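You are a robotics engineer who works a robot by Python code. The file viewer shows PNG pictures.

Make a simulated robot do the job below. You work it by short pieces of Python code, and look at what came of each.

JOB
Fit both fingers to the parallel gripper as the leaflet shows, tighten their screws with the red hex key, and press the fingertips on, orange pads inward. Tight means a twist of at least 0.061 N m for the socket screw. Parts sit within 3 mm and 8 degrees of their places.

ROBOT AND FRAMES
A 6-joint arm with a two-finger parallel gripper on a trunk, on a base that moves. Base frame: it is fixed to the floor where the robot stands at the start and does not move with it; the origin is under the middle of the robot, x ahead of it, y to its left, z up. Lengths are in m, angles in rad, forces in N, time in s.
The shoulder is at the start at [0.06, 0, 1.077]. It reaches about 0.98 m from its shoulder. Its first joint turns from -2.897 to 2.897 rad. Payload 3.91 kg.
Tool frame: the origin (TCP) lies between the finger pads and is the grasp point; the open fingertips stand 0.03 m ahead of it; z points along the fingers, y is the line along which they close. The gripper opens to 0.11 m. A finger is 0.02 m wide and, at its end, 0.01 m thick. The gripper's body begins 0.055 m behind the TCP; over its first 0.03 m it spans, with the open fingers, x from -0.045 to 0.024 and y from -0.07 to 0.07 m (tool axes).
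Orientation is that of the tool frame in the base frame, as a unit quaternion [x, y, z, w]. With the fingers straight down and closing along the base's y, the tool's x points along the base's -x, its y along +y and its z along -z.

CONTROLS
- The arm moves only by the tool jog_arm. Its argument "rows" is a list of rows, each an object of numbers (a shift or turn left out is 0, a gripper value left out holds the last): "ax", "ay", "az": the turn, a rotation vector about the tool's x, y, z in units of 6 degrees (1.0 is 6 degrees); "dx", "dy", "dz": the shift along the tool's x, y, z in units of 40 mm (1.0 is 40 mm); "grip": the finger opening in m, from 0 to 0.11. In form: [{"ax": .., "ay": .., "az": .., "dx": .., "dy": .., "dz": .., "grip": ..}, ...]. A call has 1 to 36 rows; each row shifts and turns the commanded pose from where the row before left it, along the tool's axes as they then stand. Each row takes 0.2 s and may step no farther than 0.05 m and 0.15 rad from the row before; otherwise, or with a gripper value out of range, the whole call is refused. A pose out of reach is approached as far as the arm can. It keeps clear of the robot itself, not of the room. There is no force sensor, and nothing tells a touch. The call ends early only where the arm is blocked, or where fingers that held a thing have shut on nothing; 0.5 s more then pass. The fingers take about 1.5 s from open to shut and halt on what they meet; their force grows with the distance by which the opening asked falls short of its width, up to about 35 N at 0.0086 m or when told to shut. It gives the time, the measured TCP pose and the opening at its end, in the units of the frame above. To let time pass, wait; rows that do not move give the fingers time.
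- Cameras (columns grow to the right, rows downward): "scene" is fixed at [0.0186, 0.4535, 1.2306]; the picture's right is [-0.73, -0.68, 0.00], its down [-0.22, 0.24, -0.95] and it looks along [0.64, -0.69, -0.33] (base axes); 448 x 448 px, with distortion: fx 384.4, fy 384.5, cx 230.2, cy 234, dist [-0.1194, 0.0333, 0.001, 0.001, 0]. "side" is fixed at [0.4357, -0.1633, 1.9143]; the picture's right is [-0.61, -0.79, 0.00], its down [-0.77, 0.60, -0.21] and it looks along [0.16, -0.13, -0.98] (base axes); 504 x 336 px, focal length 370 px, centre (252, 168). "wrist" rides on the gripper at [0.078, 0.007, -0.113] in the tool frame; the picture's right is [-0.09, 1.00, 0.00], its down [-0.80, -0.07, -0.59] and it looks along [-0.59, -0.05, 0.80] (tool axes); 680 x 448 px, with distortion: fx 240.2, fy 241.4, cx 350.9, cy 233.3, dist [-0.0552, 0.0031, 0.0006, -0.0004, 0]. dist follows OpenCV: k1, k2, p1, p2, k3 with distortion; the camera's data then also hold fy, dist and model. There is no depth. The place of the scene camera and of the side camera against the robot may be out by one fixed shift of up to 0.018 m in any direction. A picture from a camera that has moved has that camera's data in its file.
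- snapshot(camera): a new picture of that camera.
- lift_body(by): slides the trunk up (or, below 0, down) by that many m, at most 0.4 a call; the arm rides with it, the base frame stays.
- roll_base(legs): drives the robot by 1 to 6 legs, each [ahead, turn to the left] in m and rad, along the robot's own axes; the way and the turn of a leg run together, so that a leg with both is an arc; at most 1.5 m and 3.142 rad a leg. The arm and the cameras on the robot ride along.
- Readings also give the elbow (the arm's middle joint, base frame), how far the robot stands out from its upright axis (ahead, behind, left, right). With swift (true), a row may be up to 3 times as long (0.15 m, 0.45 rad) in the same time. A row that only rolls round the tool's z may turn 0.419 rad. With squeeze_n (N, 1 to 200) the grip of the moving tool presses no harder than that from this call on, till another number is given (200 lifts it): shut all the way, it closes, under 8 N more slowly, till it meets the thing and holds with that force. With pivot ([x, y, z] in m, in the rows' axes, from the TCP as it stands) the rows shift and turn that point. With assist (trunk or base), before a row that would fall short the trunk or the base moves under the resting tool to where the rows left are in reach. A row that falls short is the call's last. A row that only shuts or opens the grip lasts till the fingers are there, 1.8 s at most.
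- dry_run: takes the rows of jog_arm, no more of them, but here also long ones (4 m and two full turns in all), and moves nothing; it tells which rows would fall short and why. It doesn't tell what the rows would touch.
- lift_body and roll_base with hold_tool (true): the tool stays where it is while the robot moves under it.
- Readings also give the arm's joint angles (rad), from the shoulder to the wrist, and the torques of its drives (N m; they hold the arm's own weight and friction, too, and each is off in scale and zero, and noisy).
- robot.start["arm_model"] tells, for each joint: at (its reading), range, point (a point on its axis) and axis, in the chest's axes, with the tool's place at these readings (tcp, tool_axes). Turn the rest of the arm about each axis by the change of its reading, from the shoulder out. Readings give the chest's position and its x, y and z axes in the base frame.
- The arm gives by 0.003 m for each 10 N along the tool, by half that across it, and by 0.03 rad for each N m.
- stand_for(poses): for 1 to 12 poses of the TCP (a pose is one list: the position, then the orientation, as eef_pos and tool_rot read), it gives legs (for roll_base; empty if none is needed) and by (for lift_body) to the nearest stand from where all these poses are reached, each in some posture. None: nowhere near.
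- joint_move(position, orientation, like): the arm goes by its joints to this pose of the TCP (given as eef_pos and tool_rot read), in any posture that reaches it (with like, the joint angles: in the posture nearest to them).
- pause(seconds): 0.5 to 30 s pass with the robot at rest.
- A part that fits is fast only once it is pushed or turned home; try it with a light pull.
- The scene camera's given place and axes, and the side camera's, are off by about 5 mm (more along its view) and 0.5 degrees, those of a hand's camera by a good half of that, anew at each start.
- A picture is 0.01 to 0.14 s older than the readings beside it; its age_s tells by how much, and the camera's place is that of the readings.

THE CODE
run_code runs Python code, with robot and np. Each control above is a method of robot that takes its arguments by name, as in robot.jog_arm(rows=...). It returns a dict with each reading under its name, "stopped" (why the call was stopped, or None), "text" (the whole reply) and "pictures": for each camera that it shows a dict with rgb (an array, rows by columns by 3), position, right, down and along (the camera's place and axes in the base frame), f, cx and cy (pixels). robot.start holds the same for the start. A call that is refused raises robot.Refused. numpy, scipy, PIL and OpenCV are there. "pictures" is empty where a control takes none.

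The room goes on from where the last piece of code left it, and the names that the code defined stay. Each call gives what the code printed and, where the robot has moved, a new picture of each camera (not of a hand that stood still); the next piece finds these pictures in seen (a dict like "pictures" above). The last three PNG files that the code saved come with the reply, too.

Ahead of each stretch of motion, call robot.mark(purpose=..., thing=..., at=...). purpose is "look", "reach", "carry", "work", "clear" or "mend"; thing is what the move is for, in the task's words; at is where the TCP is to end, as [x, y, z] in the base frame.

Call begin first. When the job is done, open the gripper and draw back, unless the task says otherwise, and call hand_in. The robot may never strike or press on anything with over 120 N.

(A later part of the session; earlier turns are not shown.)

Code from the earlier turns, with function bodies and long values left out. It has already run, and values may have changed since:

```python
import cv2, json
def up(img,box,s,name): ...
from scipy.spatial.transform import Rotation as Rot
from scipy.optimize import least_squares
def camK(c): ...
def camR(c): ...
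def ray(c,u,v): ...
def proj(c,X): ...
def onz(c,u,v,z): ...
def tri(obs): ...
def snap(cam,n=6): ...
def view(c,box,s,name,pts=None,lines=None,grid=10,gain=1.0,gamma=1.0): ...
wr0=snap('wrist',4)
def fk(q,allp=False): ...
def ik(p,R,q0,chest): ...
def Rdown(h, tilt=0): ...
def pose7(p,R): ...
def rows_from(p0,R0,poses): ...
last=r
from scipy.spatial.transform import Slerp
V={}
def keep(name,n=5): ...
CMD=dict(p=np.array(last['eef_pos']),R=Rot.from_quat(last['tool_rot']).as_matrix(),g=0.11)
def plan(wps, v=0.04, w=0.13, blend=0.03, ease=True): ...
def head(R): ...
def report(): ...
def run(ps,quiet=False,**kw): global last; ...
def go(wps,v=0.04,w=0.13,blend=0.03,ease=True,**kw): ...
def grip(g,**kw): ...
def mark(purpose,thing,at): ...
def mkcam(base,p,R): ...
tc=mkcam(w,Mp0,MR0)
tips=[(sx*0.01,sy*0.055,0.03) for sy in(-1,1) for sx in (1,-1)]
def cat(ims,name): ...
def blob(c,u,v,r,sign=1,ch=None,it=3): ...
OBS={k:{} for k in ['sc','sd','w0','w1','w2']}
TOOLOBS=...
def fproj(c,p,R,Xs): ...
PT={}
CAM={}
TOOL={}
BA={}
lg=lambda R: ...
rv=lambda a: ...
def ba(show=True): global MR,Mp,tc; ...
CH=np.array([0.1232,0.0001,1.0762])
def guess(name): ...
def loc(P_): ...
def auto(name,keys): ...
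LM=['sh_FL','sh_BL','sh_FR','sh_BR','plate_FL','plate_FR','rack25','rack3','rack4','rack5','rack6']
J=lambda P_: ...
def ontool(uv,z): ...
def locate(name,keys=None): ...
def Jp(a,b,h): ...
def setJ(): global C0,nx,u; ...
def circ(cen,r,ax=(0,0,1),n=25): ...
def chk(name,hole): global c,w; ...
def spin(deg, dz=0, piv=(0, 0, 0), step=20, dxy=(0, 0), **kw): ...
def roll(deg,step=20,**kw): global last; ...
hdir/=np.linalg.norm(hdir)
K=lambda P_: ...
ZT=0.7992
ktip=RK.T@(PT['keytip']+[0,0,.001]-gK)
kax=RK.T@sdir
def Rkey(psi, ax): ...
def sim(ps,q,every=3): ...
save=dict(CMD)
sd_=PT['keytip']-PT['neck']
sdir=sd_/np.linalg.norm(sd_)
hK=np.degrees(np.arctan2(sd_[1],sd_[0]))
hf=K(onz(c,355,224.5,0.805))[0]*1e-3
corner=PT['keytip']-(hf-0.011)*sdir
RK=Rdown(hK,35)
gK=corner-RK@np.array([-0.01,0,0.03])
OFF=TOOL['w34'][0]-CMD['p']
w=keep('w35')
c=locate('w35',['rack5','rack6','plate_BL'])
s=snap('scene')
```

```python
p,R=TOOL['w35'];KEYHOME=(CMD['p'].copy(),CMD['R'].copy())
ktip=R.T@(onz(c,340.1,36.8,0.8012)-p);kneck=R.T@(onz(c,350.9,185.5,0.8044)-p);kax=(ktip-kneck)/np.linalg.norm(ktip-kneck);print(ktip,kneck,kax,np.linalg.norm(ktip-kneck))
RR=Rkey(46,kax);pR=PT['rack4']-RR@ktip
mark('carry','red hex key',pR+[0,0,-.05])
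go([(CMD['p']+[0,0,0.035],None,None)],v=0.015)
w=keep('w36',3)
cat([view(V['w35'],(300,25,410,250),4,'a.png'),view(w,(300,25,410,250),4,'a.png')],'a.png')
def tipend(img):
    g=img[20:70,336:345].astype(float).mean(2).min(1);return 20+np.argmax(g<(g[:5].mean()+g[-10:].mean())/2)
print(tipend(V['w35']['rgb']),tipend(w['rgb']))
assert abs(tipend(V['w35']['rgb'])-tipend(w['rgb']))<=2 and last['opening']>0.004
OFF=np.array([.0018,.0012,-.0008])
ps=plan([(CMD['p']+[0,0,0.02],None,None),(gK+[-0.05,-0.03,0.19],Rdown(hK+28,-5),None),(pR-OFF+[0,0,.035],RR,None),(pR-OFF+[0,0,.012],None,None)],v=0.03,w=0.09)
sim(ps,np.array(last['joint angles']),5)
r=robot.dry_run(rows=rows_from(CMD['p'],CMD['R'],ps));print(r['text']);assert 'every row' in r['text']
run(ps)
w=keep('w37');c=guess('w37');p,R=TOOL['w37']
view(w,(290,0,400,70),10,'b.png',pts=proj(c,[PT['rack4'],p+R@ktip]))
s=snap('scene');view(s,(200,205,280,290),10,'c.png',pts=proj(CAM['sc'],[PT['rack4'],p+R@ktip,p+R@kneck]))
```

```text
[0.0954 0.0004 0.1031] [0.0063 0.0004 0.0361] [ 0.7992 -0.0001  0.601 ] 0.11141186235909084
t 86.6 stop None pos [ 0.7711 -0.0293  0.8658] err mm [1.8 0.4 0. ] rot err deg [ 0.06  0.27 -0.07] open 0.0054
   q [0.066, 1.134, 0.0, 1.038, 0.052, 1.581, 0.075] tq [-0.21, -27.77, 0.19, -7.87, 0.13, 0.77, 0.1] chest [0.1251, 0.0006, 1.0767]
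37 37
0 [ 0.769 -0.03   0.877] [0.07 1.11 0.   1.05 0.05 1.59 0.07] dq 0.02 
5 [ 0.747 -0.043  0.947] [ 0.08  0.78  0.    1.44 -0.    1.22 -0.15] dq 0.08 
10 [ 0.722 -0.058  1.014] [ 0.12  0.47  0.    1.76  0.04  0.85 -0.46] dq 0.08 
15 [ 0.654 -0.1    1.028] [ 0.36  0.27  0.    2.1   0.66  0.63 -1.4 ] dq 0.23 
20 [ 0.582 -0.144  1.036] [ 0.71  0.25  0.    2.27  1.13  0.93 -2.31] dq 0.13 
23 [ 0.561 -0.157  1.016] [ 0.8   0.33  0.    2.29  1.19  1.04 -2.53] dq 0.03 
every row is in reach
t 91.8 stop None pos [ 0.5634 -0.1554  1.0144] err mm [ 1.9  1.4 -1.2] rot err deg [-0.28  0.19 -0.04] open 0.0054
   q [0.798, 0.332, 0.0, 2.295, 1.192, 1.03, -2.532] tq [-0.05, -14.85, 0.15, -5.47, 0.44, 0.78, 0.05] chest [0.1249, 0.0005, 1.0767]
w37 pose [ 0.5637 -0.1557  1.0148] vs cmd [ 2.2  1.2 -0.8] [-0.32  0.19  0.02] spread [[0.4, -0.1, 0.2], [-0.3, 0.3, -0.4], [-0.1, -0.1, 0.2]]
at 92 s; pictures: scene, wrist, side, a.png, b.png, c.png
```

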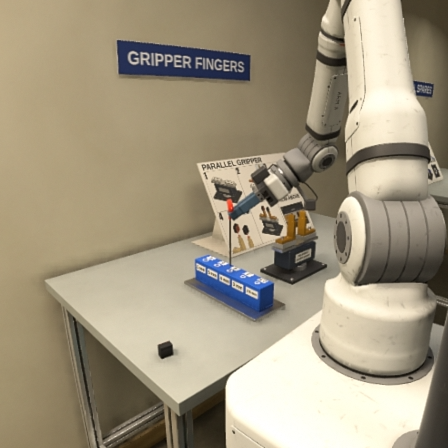

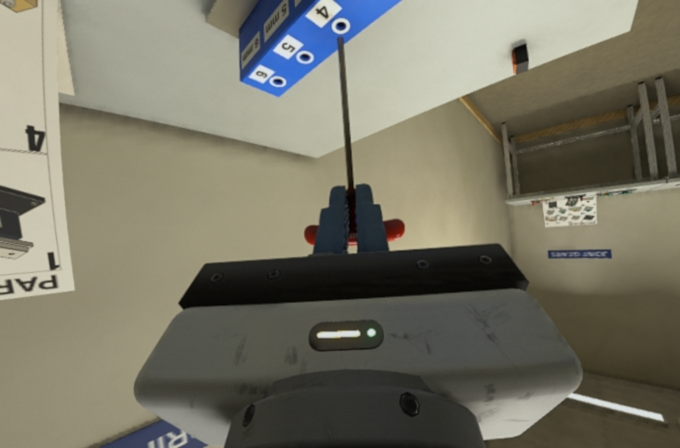

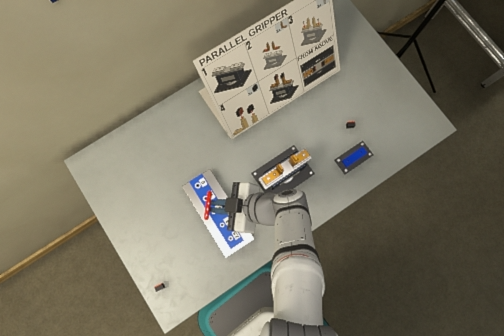

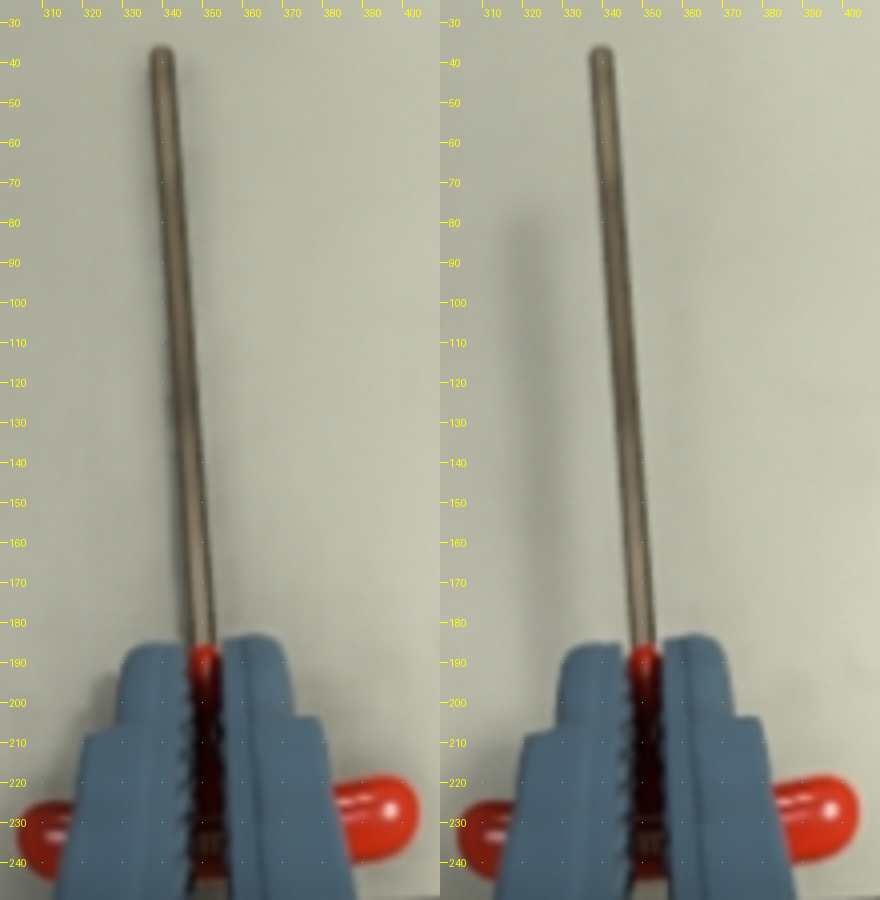

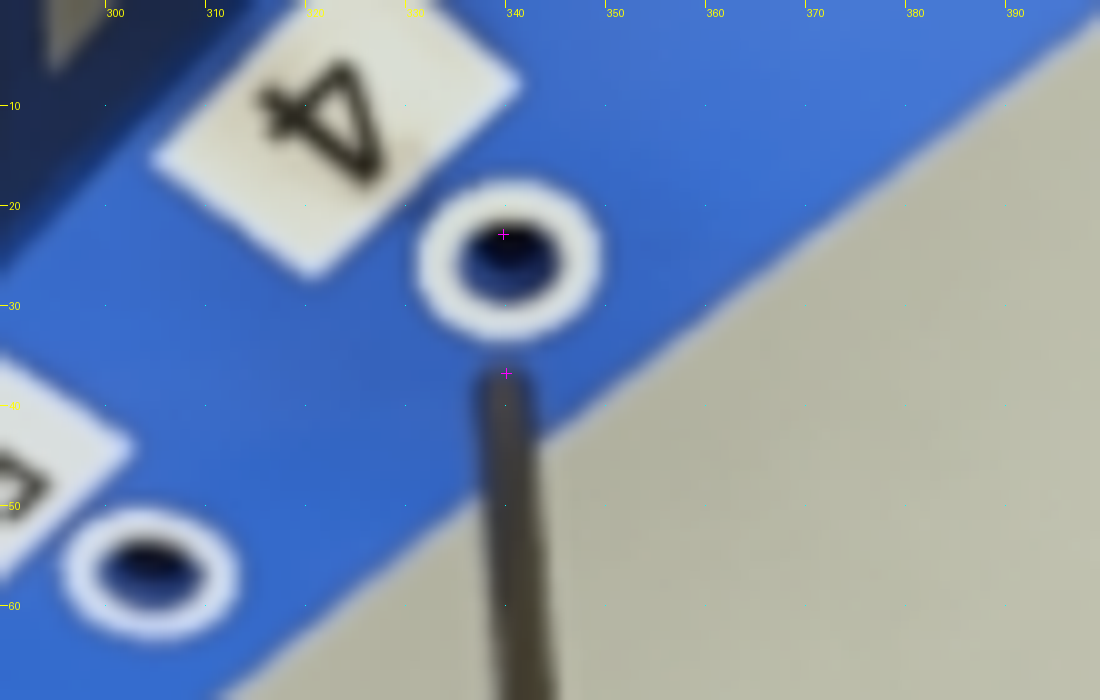

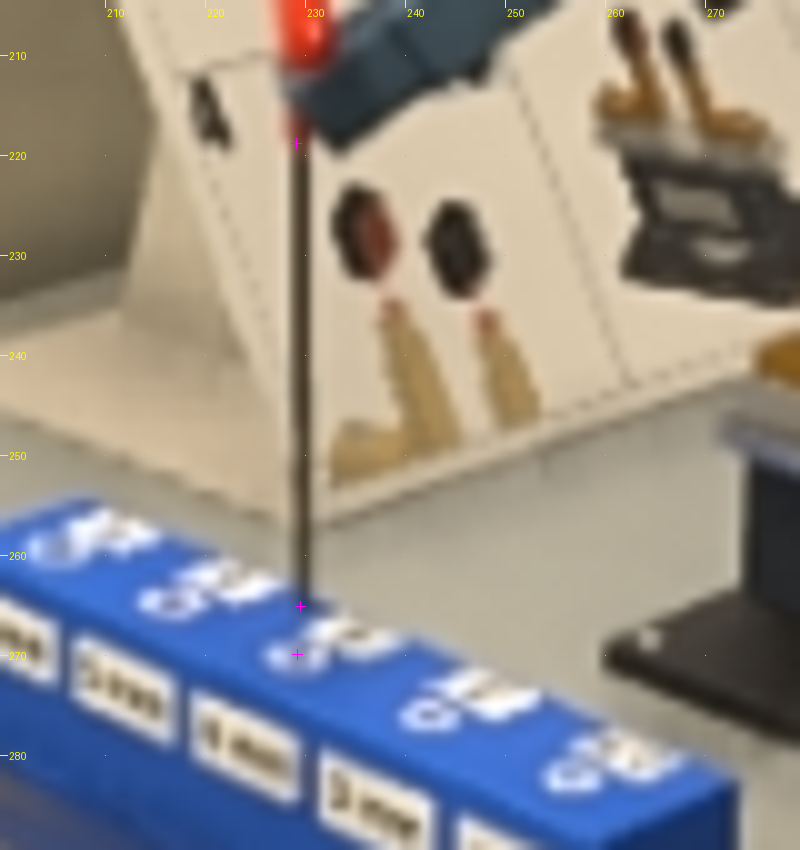

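```python
def ring(w,u_,v_,r):
    g=w['rgb'][...,0].astype(np.float32);s=np.arange(-r,r+.01,.25);xx,yy=np.meshgrid(s,s)
    P_=cv2.remap(g,(xx+u_).astype(np.float32),(yy+v_).astype(np.float32),cv2.INTER_CUBIC)
    th=(np.percentile(P_,92)+P_[len(s)//2-3:len(s)//2+4,len(s)//2-3:len(s)//2+4].mean())/2+10
    n,lab=cv2.connectedComponents((P_<th).astype(np.uint8));m=lab==lab[len(s)//2,len(s)//2]
    return (round(u_+xx[m].mean(),2),round(v_+yy[m].mean(),2))
OBS['w37']=dict(rack4=ring(w,340.4,25.6,10),rack5=ring(w,304.6,57,10),rack6=ring(w,277,82,10));print(OBS['w37'])
OBS['sc'].update(rack4=(229.1,269.9),rack5=(216.7,264.7),rack6=(205.4,259.3))
ba(['rack4','holeL','holeR','sL','sR','keytip']);setJ()
print(proj(tc,tips)-np.array([t[1] for t in TOOLOBS]))
for k in('w34','w35','w37'): print(k,np.round((TOOL[k][0]-V[k]['rd']['eef_pos'])*1e3,1),np.round(np.degrees(lg(TOOL[k][1]@V[k]['cmd'][1].T)),2))
p,R=TOOL['w35'];c=CAM['w35']
ktip=R.T@(onz(c,340.0,36.8,PT['keytip'][2])-p);kneck=R.T@(onz(c,350.9,185.5,PT['neck'][2])-p);kax=(ktip-kneck)/np.linalg.norm(ktip-kneck)
p,R=TOOL['w37'];print('tip-hole',p+R@ktip-PT['rack4'],'axis',R@kax)
def colc(img,u_,rows,hw=4):
    out=[]
    for v_ in rows:
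        u0=int(round(u_(v_) if callable(u_) else u_));g=img[v_,u0-hw:u0+hw+1].astype(float).mean(1);x=np.arange(-hw,hw+1)
        bg=np.interp(x,[-hw,hw],[g[0],g[-1]]);d_=np.clip(1-g/bg-.08,0,None);out.append(u0+(d_*x).sum()/max(d_.sum(),1e-6))
    return np.array(out)
print(np.round(colc(s['rgb'],229.5,range(222,264,3),3),2),proj(CAM['sc'],[p+R@kneck,p+R@ktip,PT['rack4']+[0,0,.11],PT['rack4']]))
```

```text
{'rack4': (np.float64(340.47), np.float64(25.76)), 'rack5': (np.float64(304.58), np.float64(57.03)), 'rack6': (np.float64(277.54), np.float64(81.37))}
cost 362.2 dof 690 mount mm [-0.5  3.2 -8.4] +- [0.2 0.2 0.3] deg [0.03 0.15 0.03] +- [0.04 0.02 0.03] Mp [ 0.0805  0.0065 -0.1214]
   w3 [('plate_BL', array([0.7, 0.6]))]
   w30 [('neck', array([ 1.3, -0.2]))]
   w34 [('keytip', array([-0.3,  0.7]))]
rack4 [ 0.5805 -0.137   0.8655] [0.2 0.2 0.3]
holeL [ 0.5573 -0.3103  0.8963] [0.2 0.2 0.5]
holeR [ 0.5503 -0.4301  0.8962] [0.2 0.2 0.5]
sL [ 0.5573 -0.3103  0.9105] [0.3 0.2 0.8]
sR [ 0.5503 -0.4301  0.911 ] [0.2 0.2 0.5]
keytip [ 0.6367 -0.007   0.8017] [0.3 0.3 0.4]
[[ 1.0336 -0.7725]
 [ 1.1764  0.0711]
 [-1.3222 -0.1469]
 [-1.2896  0.5943]]
w34 [-0.2 -0.6 -0.5] [-0.04  0.1  -0.08]
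w35 [-0.7 -0.2 -0.5] [ 0.03  0.25 -0.04]
w37 [ 0.1 -0.6 -0. ] [-0.33  0.19  0.01]
tip-hole [-0.0006 -0.0018  0.0107] axis [ 0.0005 -0.0027 -1.    ]
[229.59 229.58 229.59 229.58 229.58 229.58 229.59 229.67 229.71 229.74 229.64 229.75 229.88 229.8 ] [[229.8346 219.2386]
 [229.9235 265.5699]
 [229.1401 224.6663]
 [229.1881 269.9759]]
at 92 s; pictures: none, as the robot has not moved
```

```python
p=CMD['p']+[0.0006,0.0017,0]
go([(p+[0,0,-0.005],None,None),(p+[0,0,-0.015],None,None)],v=0.004)
w=keep('w38');c=guess('w38');p,R=TOOL['w38'];print(p+R@ktip-PT['rack4'])
view(w,(290,0,400,70),8,'b.png',pts=proj(c,[PT['rack4'],p+R@ktip]))
```

```text
t 93.4 stop None pos [ 0.5636 -0.1536  0.9993] err mm [ 1.5  1.5 -1.3] rot err deg [-0.22  0.05 -0.02] open 0.0054
   q [0.796, 0.365, 0.0, 2.306, 1.22, 1.012, -2.583] tq [0.14, -14.66, 0.0, -5.0, 0.38, 0.66, 0.05] chest [0.1249, 0.0005, 1.0767]
w38 pose [ 0.5634 -0.1542  1.    ] vs cmd [ 1.4  0.9 -0.6] [-0.29  0.06  0.02] spread [[-0.0, -0.5, 0.6], [0.2, 0.6, -0.7], [-0.1, -0.2, 0.1]]
[-0.0004 -0.     -0.0036]
at 93 s; pictures: scene, wrist, side, b.png
```

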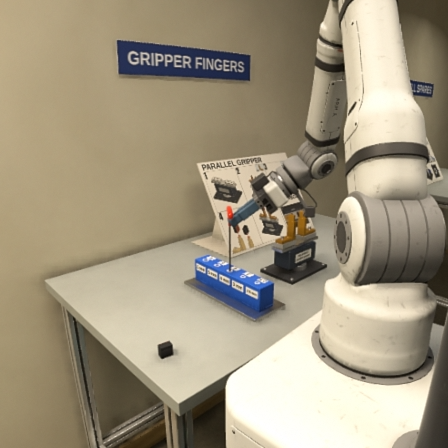

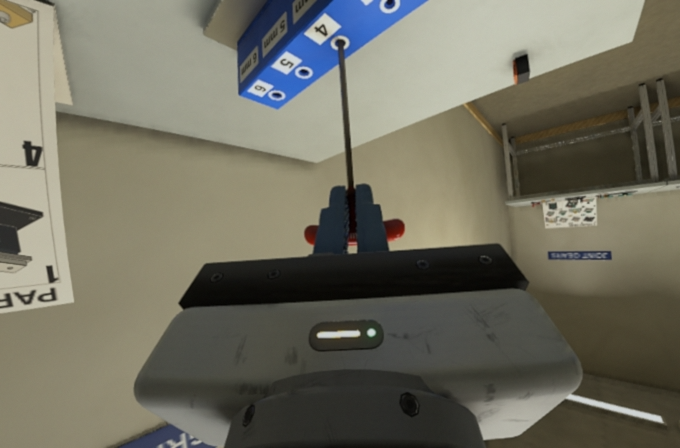

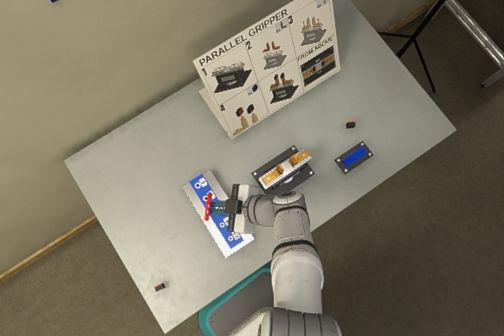

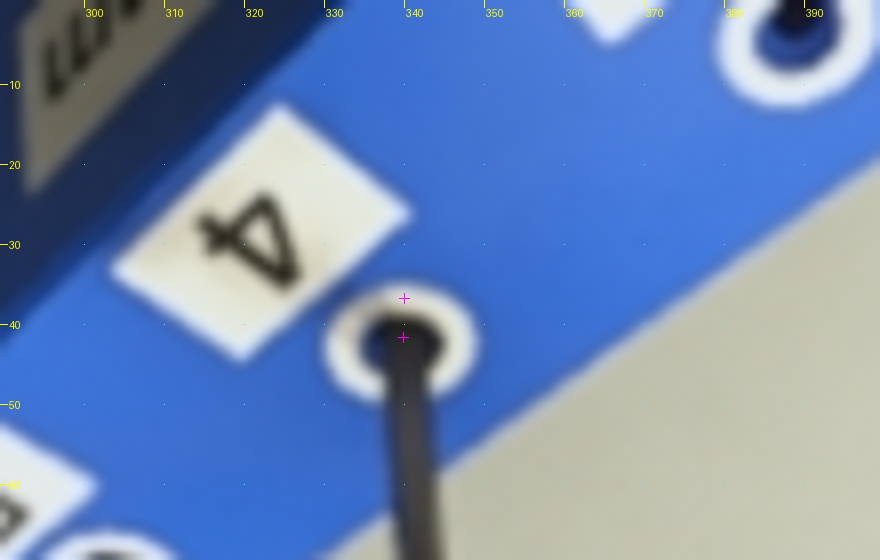

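```python
def fkz():
    a,b=fk(last['joint angles']);return ((a+CH+BA['x'][24:27])+np.array(last['eef_pos']))/2-CMD['p']
go([(CMD['p']+[0.0002,0,-0.038],None,None)],v=0.008);dep=41.6;print(dep,fkz())
while dep<60 and fkz()[2]<0.0006:
    go([(CMD['p']+[0,0,-0.005],None,None)],v=0.003);dep+=5;print(dep,fkz())
w=keep('w39');c=guess('w39');p,R=TOOL['w39'];print(p+R@ktip-PT['rack4'])
view(w,(280,70,420,250),5,'b.png',pts=proj(c,[PT['rack4'],p+R@kneck]))
```

```text
t 95.1 stop None pos [ 0.5626 -0.1538  0.9624] err mm [ 0.3  1.3 -0.2] rot err deg [-0.32  0.29 -0.02] open 0.0054
   q [0.792, 0.461, 0.0, 2.313, 1.283, 0.979, -2.695] tq [0.14, -15.86, -0.03, -4.71, 0.47, 0.87, 0.07] chest [0.1249, 0.0005, 1.0767]
41.6 [ 0.0011  0.0016 -0.0003]
t 96.1 stop None pos [ 0.5646 -0.1533  0.9567] err mm [ 2.3  1.8 -0.9] rot err deg [-0.28  0.19 -0.04] open 0.0054
   q [0.792, 0.475, 0.0, 2.313, 1.293, 0.974, -2.712] tq [0.19, -15.69, 0.23, -4.57, 0.42, 0.88, 0.02] chest [0.1248, 0.0006, 1.0767]
46.6 [ 0.0022  0.0017 -0.0008]
t 97.2 stop None pos [ 0.5644 -0.154   0.9514] err mm [ 2.1  1.1 -1.2] rot err deg [-0.33  0.17 -0.18] open 0.0054
   q [0.792, 0.489, 0.0, 2.313, 1.302, 0.97, -2.726] tq [-0.06, -15.87, 0.06, -5.02, 0.37, 0.88, 0.01] chest [0.1249, 0.0005, 1.0767]
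51.6 [ 0.0021  0.0013 -0.0012]
t 98.4 stop None pos [ 0.5636 -0.1548  0.9509] err mm [1.3 0.3 3.3] rot err deg [ 0.36 -0.65 -0.04] open 0.0054
   q [0.803, 0.503, 0.0, 2.311, 1.309, 0.988, -2.747] tq [-0.2, -11.36, -0.06, -2.3, -0.45, -1.38, 0.02] chest [0.1233, -0.0005, 1.0766]
56.6 [0.0012 0.0001 0.0026]
w39 pose [ 0.5632 -0.1553  0.9508] vs cmd [ 1.  -0.1  3.2] [ 0.4  -0.62 -0.  ] spread [[-0.5, -0.4, 1.1], [0.4, 0.5, 0.1], [0.2, -0.0, -1.2]]
[ 0.001   0.0006 -0.0524]
at 98 s; pictures: scene, wrist, side, b.png
```

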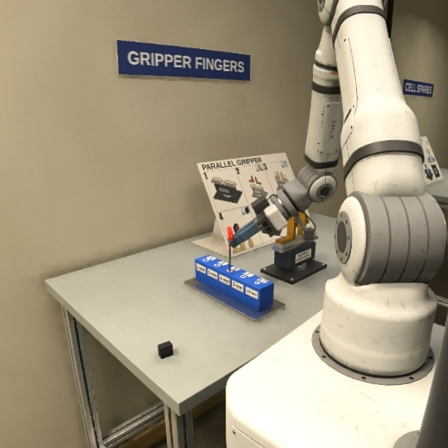

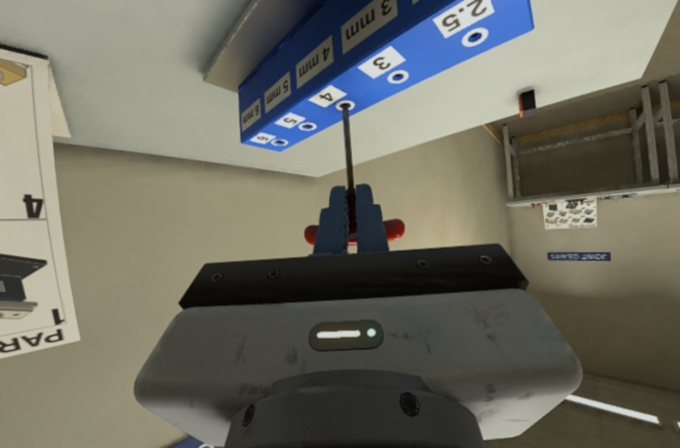

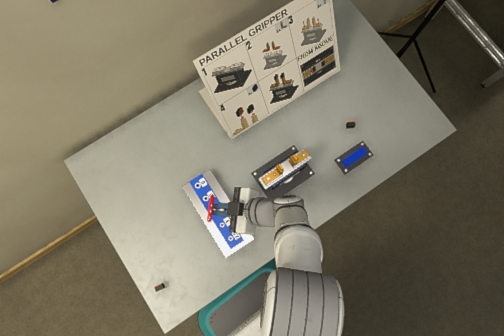

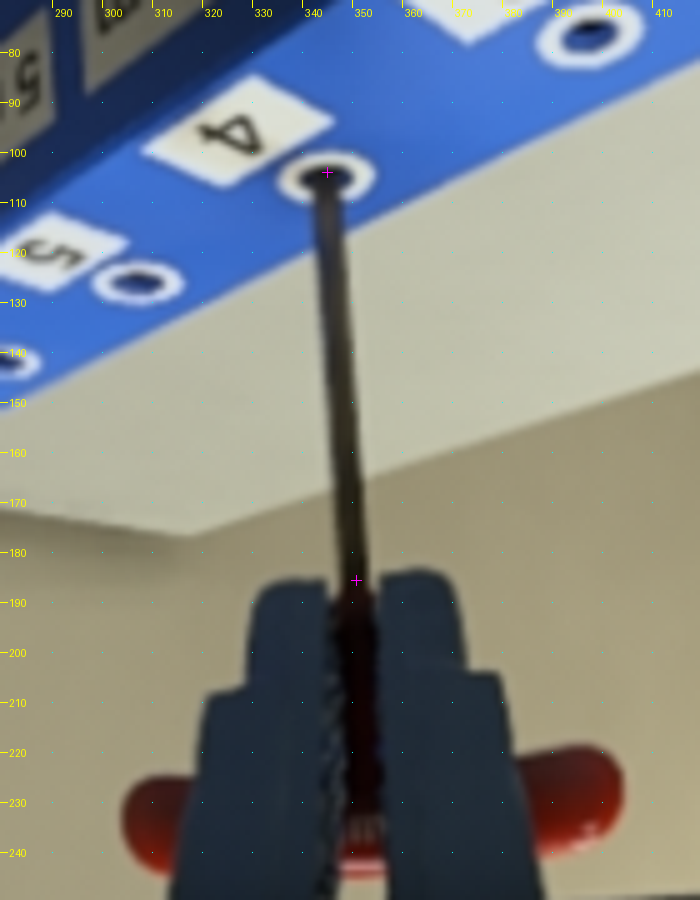

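```python
pRack=CMD['p']+[0,0,0.0038];RACKPOSE=(pRack.copy(),CMD['R'].copy())
mark('clear','red hex key',pRack-0.04*RR[:,2])
run([(pRack,RR,None),(pRack,RR,0.022)])
RT=Rdown(316);OFF=np.array([.0018,.0012,-.0008])
top=np.array([PT['rack4'][0],PT['rack4'][1],1.012])-OFF
Rm=Slerp([0,1],Rot.from_matrix([RR,RT]))(0.5).as_matrix();hz=np.array([np.cos(np.radians(46)),np.sin(np.radians(46)),0])
mid=top+[0,0,-0.012]-0.022*hz-0.03*Rm[:,2]
ps=plan([(pRack-0.045*RR[:,2],None,None),(mid,Rm,0.03),(top,RT,0.034)],v=0.018,w=0.08,blend=0.012)
sim(ps,np.array(last['joint angles']),3)
hc=np.array([PT['rack4'][0],PT['rack4'][1],0.959])
print([round(min(np.hypot((p+OFF+R@np.array([x,0,z])-hc)@hz,(p+OFF+R@np.array([x,0,z])-hc)[2]) for x in(-.01,.01) for z in np.arange(-.03,.031,.005))*1e3) for p,R,g in ps])
r=robot.dry_run(rows=rows_from(CMD['p'],CMD['R'],ps));print(r['text']);assert 'every row' in r['text']
mark('reach','red hex key',hc)
run(ps)
w=keep('w40');c=guess('w40')
view(w,(270,110,430,260),6,'a.png',pts=proj(c,[PT['rack4'],hc]))
s=snap('scene');view(s,(200,185,280,290),8,'c.png',pts=proj(CAM['sc'],[PT['rack4'],hc]))
```

```text
t 99.3 stop None pos [ 0.5655 -0.1543  0.9505] err mm [ 3.2  0.8 -0.9] rot err deg [-0.09 -0.    0.01] open 0.0225
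   q [0.794, 0.494, 0.0, 2.313, 1.304, 0.976, -2.733] tq [-0.08, -15.79, 0.23, -3.91, 0.35, 0.81, 0.02] chest [0.1239, 0.0005, 1.0751]
0 [ 0.558 -0.159  0.956] [ 0.81  0.48  0.    2.31  1.28  0.99 -2.72] dq 0.03 
3 [ 0.538 -0.18   0.981] [ 0.88  0.42  0.    2.29  1.14  1.03 -2.66] dq 0.05 
6 [ 0.544 -0.177  0.994] [ 0.82  0.37  0.    2.23  0.98  1.02 -2.65] dq 0.05 
9 [ 0.55  -0.173  1.007] [ 0.76  0.34  0.    2.18  0.82  1.01 -2.65] dq 0.05 
12 [ 0.555 -0.17   1.02 ] [ 0.69  0.3   0.    2.13  0.67  1.   -2.66] dq 0.05 
15 [ 0.561 -0.164  1.026] [ 0.62  0.28  0.    2.1   0.52  0.98 -2.68] dq 0.05 
18 [ 0.566 -0.157  1.022] [ 0.54  0.27  0.    2.09  0.38  0.92 -2.7 ] dq 0.05 
21 [ 0.571 -0.149  1.018] [ 0.45  0.26  0.    2.1   0.23  0.86 -2.72] dq 0.05 
24 [ 0.577 -0.141  1.014] [ 0.37  0.25  0.    2.11  0.07  0.8  -2.72] dq 0.06 
26 [ 0.579 -0.138  1.013] [ 0.34  0.24  0.    2.12 -0.    0.78 -2.71] dq 0.02 
[11, 12, 24, 30, 30, 30, 31, 33, 34, 36, 38, 40, 42, 44, 45, 43, 41, 38, 36, 34, 31, 29, 28, 26, 24, 23, 23]
every row is in reach
t 105.0 stop None pos [ 0.5806 -0.1364  1.0142] err mm [1.9 1.8 1.4] rot err deg [ 0.   -0.   -0.05] open 0.0342
   q [0.333, 0.244, 0.0, 2.121, 0.0, 0.778, -2.705] tq [0.01, -14.2, 0.19, -7.31, 0.0, -0.06, 0.04] chest [0.1238, 0.0006, 1.0751]
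w40 pose [ 0.5808 -0.1373  1.0135] vs cmd [2.1 1.  0.7] [-0.02 -0.03 -0.06] spread [[0.7, -0.8, -0.5], [-0.2, 0.9, 0.7], [-0.5, -0.0, -0.2]]
at 105 s; pictures: scene, wrist, side, a.png, c.png
```

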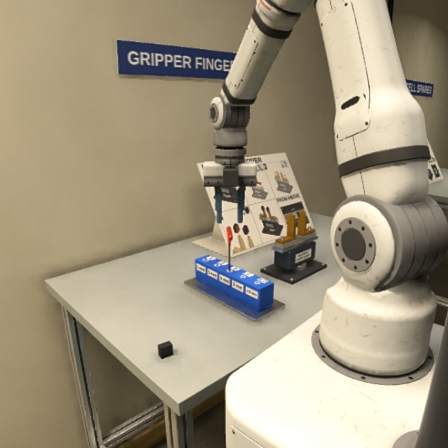

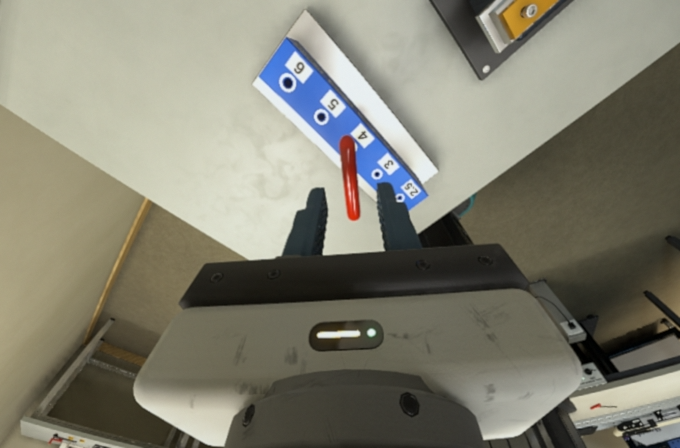

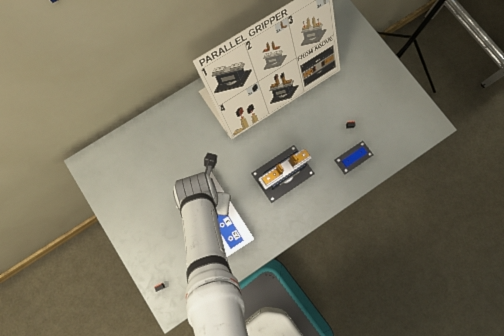

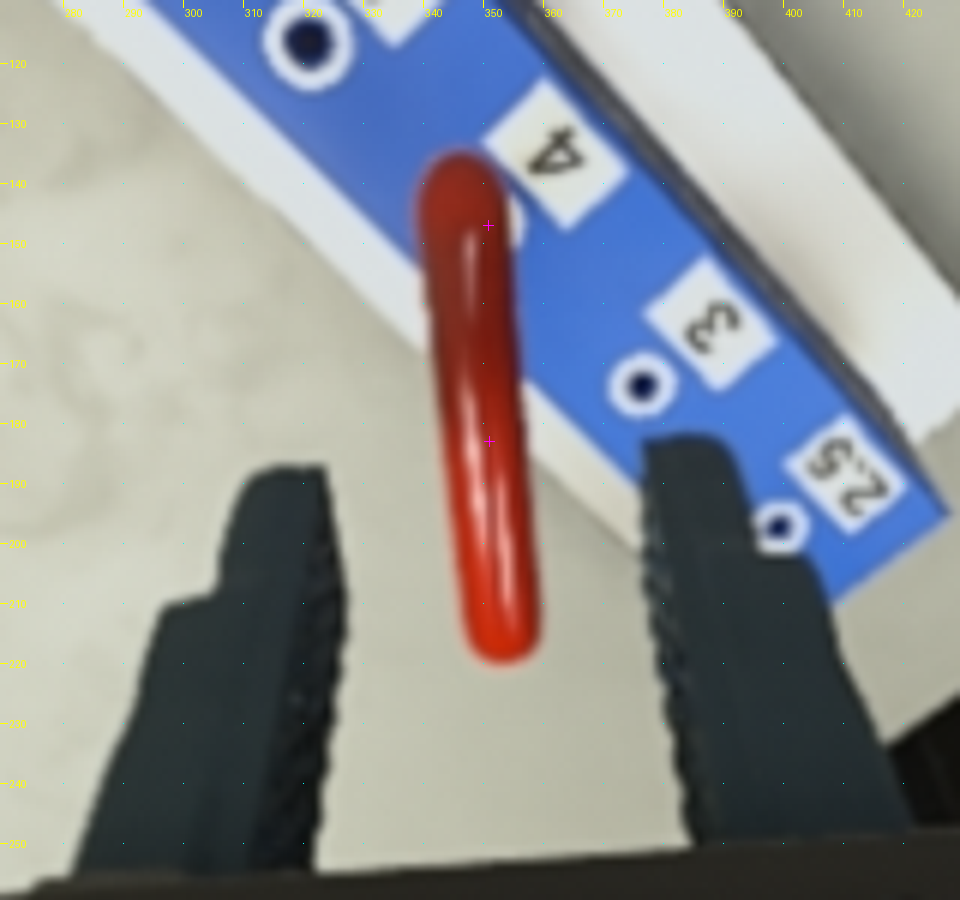

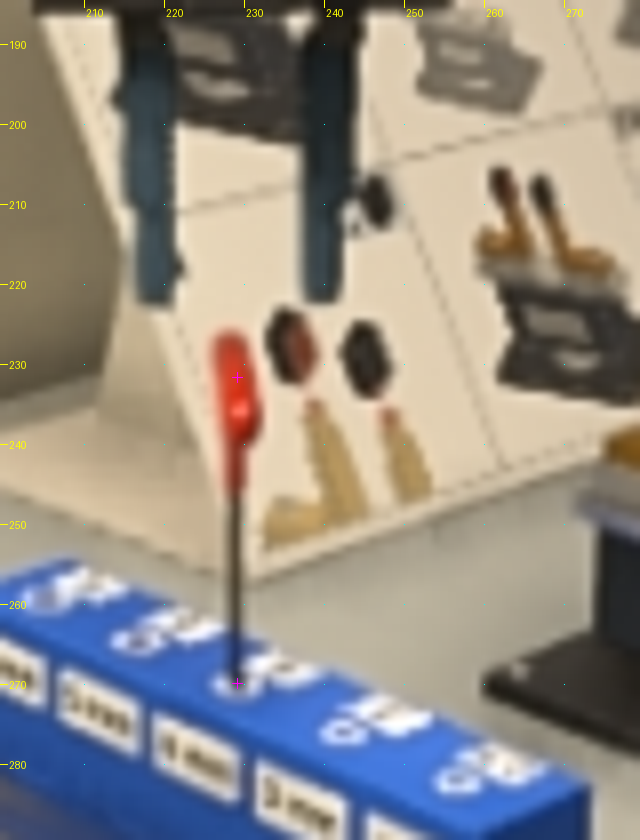

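```python
c=locate('w40',['rack25','rack3','rack5','rack6','plate_FL'])
p,R=TOOL['w40']
a=onz(c,346.6,142.3,0.9577);b=onz(c,353.2,214.5,0.9577);m=(a+b)/2;print(R.T@(a-p),R.T@(b-p),np.linalg.norm(a-b),np.degrees(np.arctan2(*(a-b)[1::-1])),'lean',R.T@(m-hc))
def sil(uv,zc,sgn,r=0.0075):
    o,d=ray(c,*uv);o=R.T@(o-p);d=R.T@d;x=o[0]+d[0]*(zc-o[2])/d[2];return x-sgn*r*np.hypot(d[0],d[2])/d[2]
xa=sil((346.2,134.3),p[2]-.9577,1);xb=sil((353.5,220.3),p[2]-.9577,-1);print(xa,xb)
m=p+R@np.array([(xa+xb)/2,(R.T@(m-p))[1]*.5+(R.T@(hc-p))[1]*.5,0]);m[2]=0.954
OFF=p-CMD['p'];OFF[2]=-0.0003;print(m,OFF)
go([(m-OFF,None,0.022)],v=0.015)
grip(0.0,squeeze_n=20)
w=keep('w41');c=locate('w41',['rack5','rack6'])
view(w,(270,110,430,260),6,'a.png',pts=proj(c,[PT['rack4'],hc]))
s=snap('scene');view(s,(200,185,280,290),8,'c.png',pts=proj(CAM['sc'],[PT['rack4'],hc]))
```

```text
w40 pose [ 0.5808 -0.1373  1.0135] vs cmd [2.1 1.  0.7] [-0.02 -0.03 -0.06] spread [[0.7, -0.8, -0.5], [-0.2, 0.9, 0.7], [-0.5, -0.0, -0.2]]
rack25[-0.3 -0.1] rack3[-0.1 -0. ] rack5[-0.3 -0.1] rack6[-0.1 -0.1] plate_FL[0.3 0. ]
located [ 0.5806 -0.1373  1.0133] J [ 13.25 234.03 117.05] head -44.03 tilt [0.03 0.01] vs cmd [1.92 0.93 0.5 ] rms 0.56
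[ 0.031  -0.0005  0.0556] [-0.0304 -0.0008  0.0556] 0.061377040605942255 -44.29420597369124 lean [ 0.0006 -0.0005  0.0013]
0.02883709292145134 -0.027409438022932657
[ 0.5813 -0.1376  0.954 ] [ 0.0019  0.0009 -0.0003]
t 106.7 stop None pos [ 0.582  -0.1368  0.9543] err mm [2.6 1.7 0. ] rot err deg [0.15 0.06 0.06] open 0.0225
   q [0.33, 0.358, 0.0, 2.162, 0.0, 0.625, -2.704] tq [0.39, -15.08, -0.03, -7.2, 0.02, -0.11, 0.0] chest [0.1238, 0.0006, 1.0751]
t 108.1 stop None pos [ 0.5824 -0.1369  0.954 ] err mm [ 3.   1.6 -0.3] rot err deg [0.15 0.06 0.06] open 0.0112
   q [0.33, 0.36, 0.0, 2.162, 0.0, 0.623, -2.704] tq [0.25, -14.78, -0.01, -6.33, -0.03, -0.06, 0.07] chest [0.1238, 0.0005, 1.0751]
w41 pose [ 0.5824 -0.1368  0.9537] vs cmd [ 3.   1.6 -0.6] [0.05 0.12 0.  ] spread [[-0.1, -0.1, 0.1], [0.0, -0.1, 0.3], [0.1, 0.1, -0.3]]
rack5[-0.4 -0.2] rack6[-0.2 -0.1]
located [ 0.5822 -0.1369  0.9538] J [ 14.83 234.5   57.59] head -44.0 tilt [-0.12  0.05] vs cmd [ 2.76  1.56 -0.46] rms 0.34
at 108 s; pictures: scene, wrist, side, a.png, c.png
```

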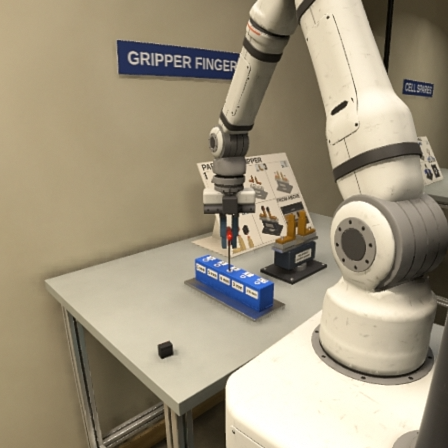

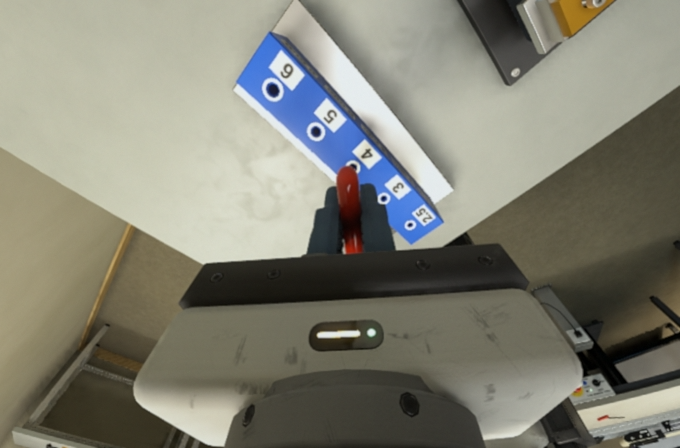

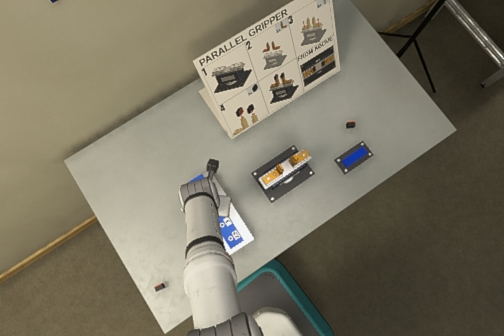

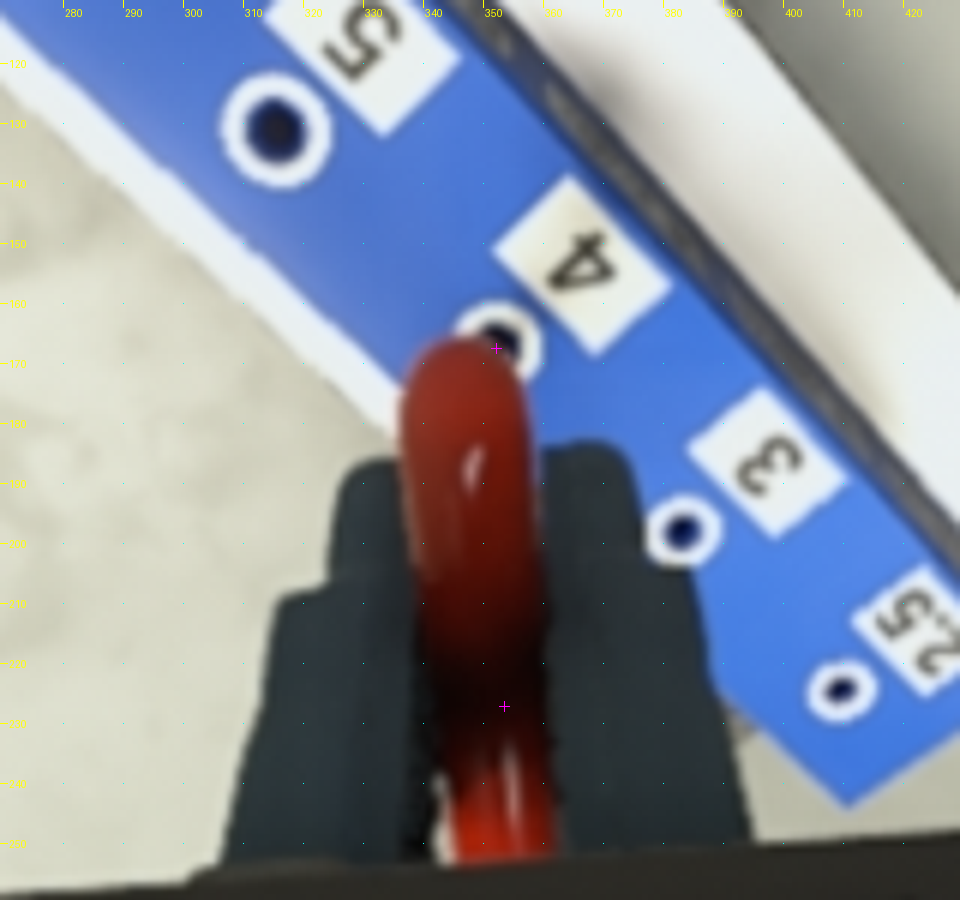

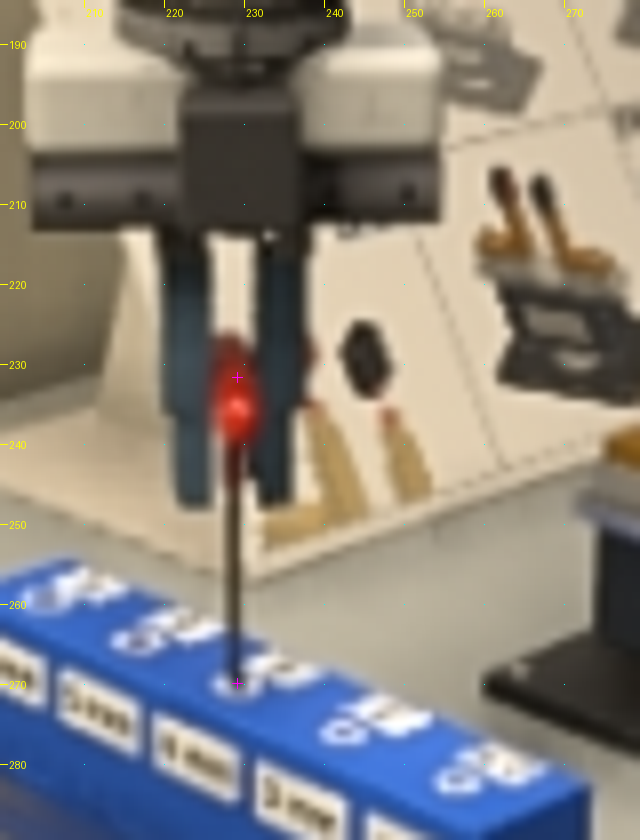

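```python
KEYRACK=(CMD['p'].copy(),CMD['R'].copy())
kz=TOOL['w41'][0][2]-(PT['rack4'][2]-0.052);print(kz)
kt=np.array([-0.001,0.0,kz])
R1=Rdown(300);OFF=np.array([.0020,.0013,-.0003])
tK=PT['sL']-R1@kt-OFF
mark('carry','red hex key',tK)
p=CMD['p']+[-0.0008,0,0]
go([(p+[0,0,0.01],None,None),(p+[0,0,0.11],None,None),(tK+[0,0.01,0.035],R1,None),(tK+[0,0,0.02],None,None),(tK+[0,0,0.010],None,None)],v=0.022)
w=keep('w42',10);c=guess('w42');p,R=TOOL['w42']
view(w,(290,100,410,190),10,'a.png',pts=proj(c,[PT['sL'],p+R@kt]))
s=snap('scene',10);view(s,(250,170,330,260),9,'c.png',pts=proj(CAM['sc'],[PT['sL'],p+R@kt]))
print(dict(zip(LM+['plate_BL','plate_BR'],np.round(proj(c,[PT[k] for k in LM+['plate_BL','plate_BR']])).tolist())))
```

```text
0.1403844894637729
t 111.6 stop None pos [ 0.5578 -0.3118  1.061 ] err mm [ 2.   0.7 -0.2] rot err deg [0.27 0.24 0.1 ] open 0.0112
   q [0.695, 0.319, 0.0, 1.855, 0.0, 0.972, -2.789] tq [-0.25, -17.01, 0.12, -8.42, -0.08, -0.11, 0.05] chest [0.1239, 0.0005, 1.0751]
w42 pose [ 0.5577 -0.3116  1.0607] vs cmd [ 1.9  0.8 -0.5] [0.15 0.19 0.06] spread [[-0.2, 0.4, -0.4], [0.1, -0.2, 0.3], [0.1, -0.2, 0.1]]
{'sh_FL': [513.0, -2.0], 'sh_BL': [490.0, -24.0], 'sh_FR': [573.0, -90.0], 'sh_BR': [550.0, -118.0], 'plate_FL': [373.0, 148.0], 'plate_FR': [431.0, 50.0], 'rack25': [340.0, 250.0], 'rack3': [317.0, 241.0], 'rack4': [293.0, 230.0], 'rack5': [267.0, 219.0], 'rack6': [239.0, 207.0], 'plate_BL': [318.0, 117.0], 'plate_BR': [369.0, 4.0]}
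at 112 s; pictures: scene, wrist, side, a.png, c.png
```

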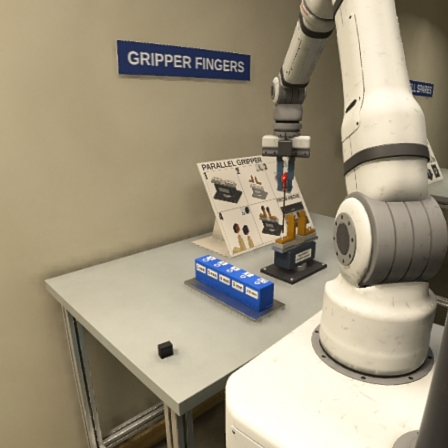

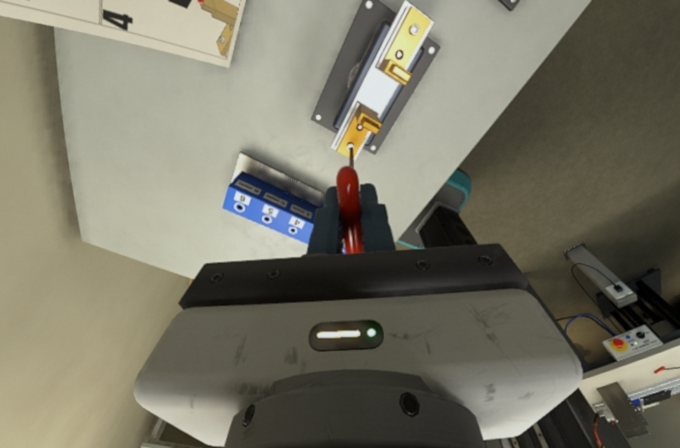

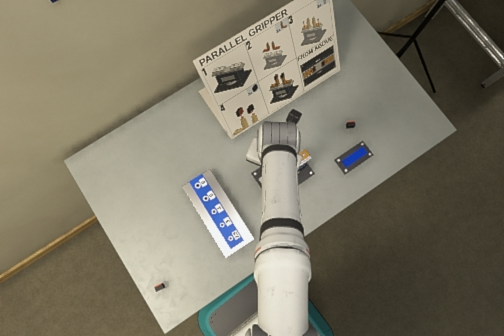

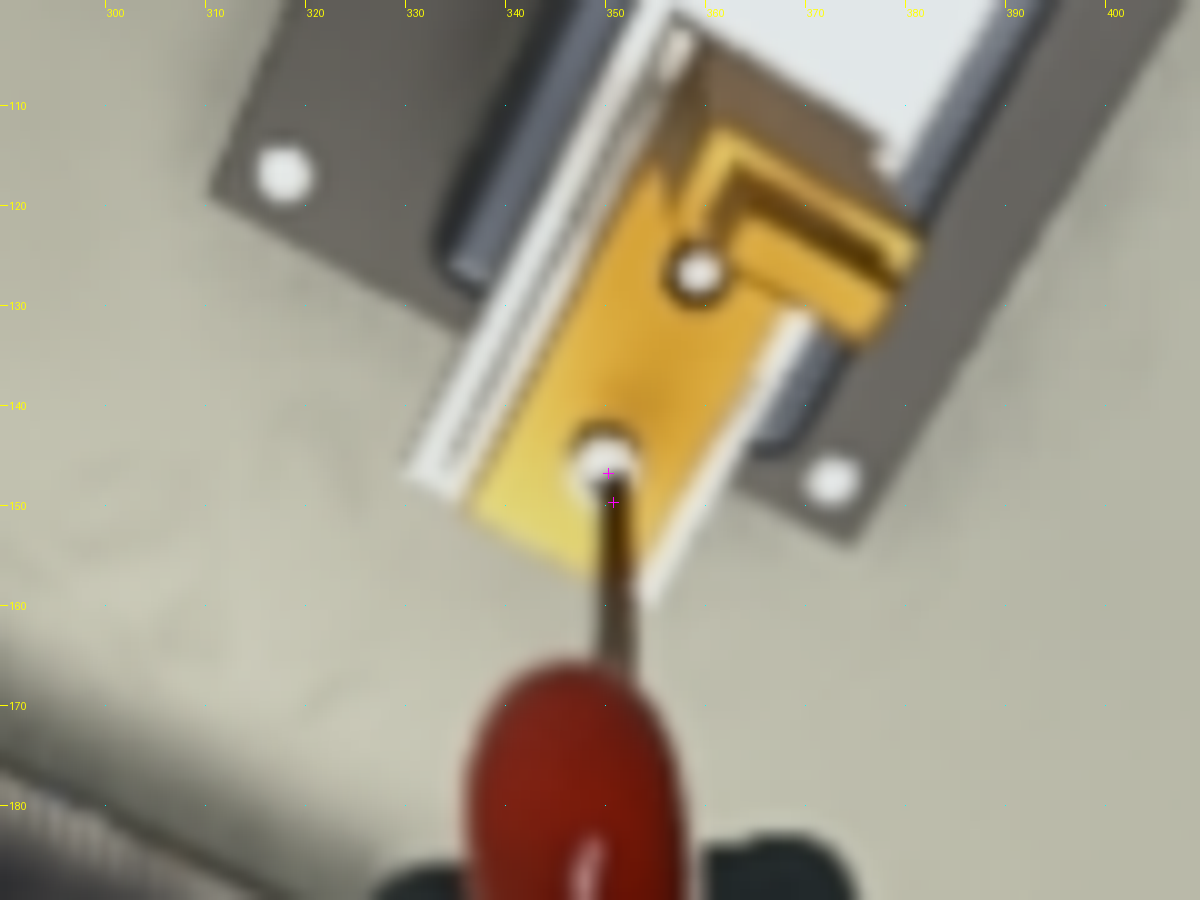

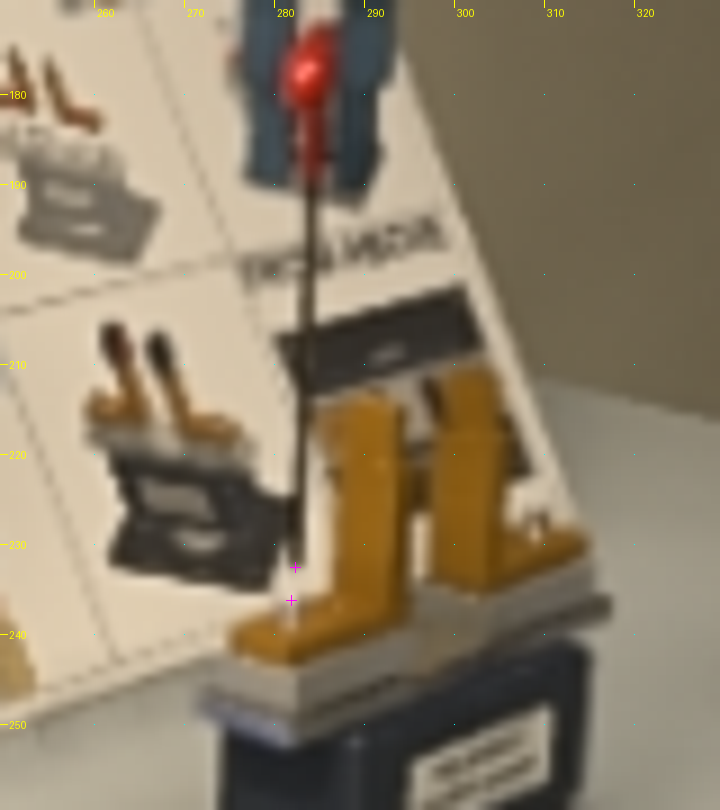

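```python
import io,contextlib
PT['pinL_']=Jp(0,38,5.5);PT['pinR_']=Jp(0,-38,5.5)
LMK=['plate_FL','plate_FR','plate_BL','plate_BR','rack25','rack3','rack4','rack5','rack6','sh_FL','sh_BL','sh_FR','sh_BR','pinL_','pinR_']
BOX=[((-26,26),(-62,62),(-75,-18)),((-17,17),(-80,80),(-18,0)),((-10.5,10.5),(18,28),(0,51)),((-10.5,10.5),(-28,-18),(0,51)),((-7.5,7.5),(20,26),(51,67)),((-7.5,7.5),(-26,-20),(51,67))]
def visible(c,k):
    uv=proj(c,PT[k])[0]
    if not(8<uv[0]<672 and 8<uv[1]<238): return False
    if 300<uv[0]<402 and uv[1]>176: return False
    if 330<uv[0]<364 and uv[1]>158: return False
    if 344<uv[0]<358 and uv[1]>141: return False
    a=J(PT[k]);b=J(c['position']);Q=a+np.linspace(0.03,.6,150)[:,None]*(b-a);m=3 if k.startswith('pin') else 6
    for bx in BOX:
        if np.any((Q[:,0]>bx[0][0]-m)&(Q[:,0]<bx[0][1]+m)&(Q[:,1]>bx[1][0]-m)&(Q[:,1]<bx[1][1]+m)&(Q[:,2]>bx[2][0])&(Q[:,2]<bx[2][1])): return False
    return True
def loc2(name,verbose=False):
    with contextlib.redirect_stdout(io.StringIO()): c=guess(name)
    p0_,R0_=TOOL[name];o={}
    for k in LMK:
        if not visible(c,k): continue
        uv=proj(c,PT[k])[0];px=0.24/((PT[k]-c['position'])@c['along'])
        try:
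            if k.startswith(('sh_','plate')): b=blob(V[name],*uv,max(5.8*px,2.6))
            elif k.startswith('rack'): b=blob(V[name],*uv,{'rack25':4.2,'rack3':4.4,'rack4':5,'rack5':5.5,'rack6':6}[k]*px,-1,0)
            else: b=blob(V[name],*uv,3.0*px,1,2)
        except Exception: continue
        if np.all(np.isfinite(b)) and np.abs(np.array(b)-uv).max()<1.8: o[k]=b
    ks=list(o);Xs=np.array([PT[k] for k in ks]).reshape(-1,3);uv=np.array([o[k] for k in ks]).reshape(-1,2)
    def f(x):
        R=rv(x[3:])@R0_;p=p0_+x[:3]
        return np.r_[((fproj(wr0,p+R@Mp,R@MR,Xs)-uv)/.15).ravel(),x[:3]/.0004,x[3:]/.0009]
    s=least_squares(f,np.zeros(6),x_scale=1e-3,loss='soft_l1',f_scale=1.5);p=p0_+s.x[:3];R=rv(s.x[3:])@R0_
    TOOL[name]=(p,R);CAM[name]=mkcam(V[name],p+R@Mp,R@MR);V[name]['obs']=o
    if verbose: print({k:np.round(e,2).tolist() for k,e in zip(ks,s.fun[:-6].reshape(-1,2)*.15)})
    return CAM[name]
c=loc2('w42',True);p,R=TOOL['w42']
print(np.round(colc(w['rgb'],351,range(148,165,2),4),2))
print(w['rgb'][142:153,346:356,0])
kt=ontool((351.1,148.6),kz);print(kt,J(p+R@kt),J(PT['sL']))
def kview(name,scr,out='a.png'):
    c=CAM[name];w=V[name]
    L=[proj(tc,circ(kt,.00215)),proj(c,circ(PT[scr],.00425)),proj(c,circ(PT[scr],.0003))]
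    ims=[view(w,(338,133,364,163),18,out),view(w,(338,133,364,163),18,out,lines=L)];cat(ims,out)
kview('w42','sL')
```

```text
{'plate_BL': [0.01, 0.07], 'rack4': [-0.01, -0.03], 'rack5': [0.17, 0.11], 'rack6': [-0.07, -0.02], 'pinR_': [-0.05, -0.07]}
[350.79 351.17 351.11 351.18 351.16 351.02 351.11 351.11 351.07]
[[219 196 158 140 136 140 162 186 201 205]
 [210 170 132 140 143 135 143 164 195 207]
 [196 161 168 198 204 198 184 159 189 208]
 [200 184 207 224 226 222 212 185 196 210]
 [213 210 220 225 219 209 209 210 204 212]
 [221 220 210 200 173 136 153 204 208 214]
 [223 223 200 151 103  71 114 191 212 219]
 [222 223 211 161  88  58 104 178 215 222]
 [222 222 217 181 102  64 105 177 218 222]
 [223 222 215 181 104  67 107 177 219 219]
 [224 223 216 179 105  70 107 177 218 216]]
[0.0002 0.0004 0.1404] [-0.24 58.76 24.15] [ 0.   59.99 14.25]
at 112 s; pictures: a.png
```

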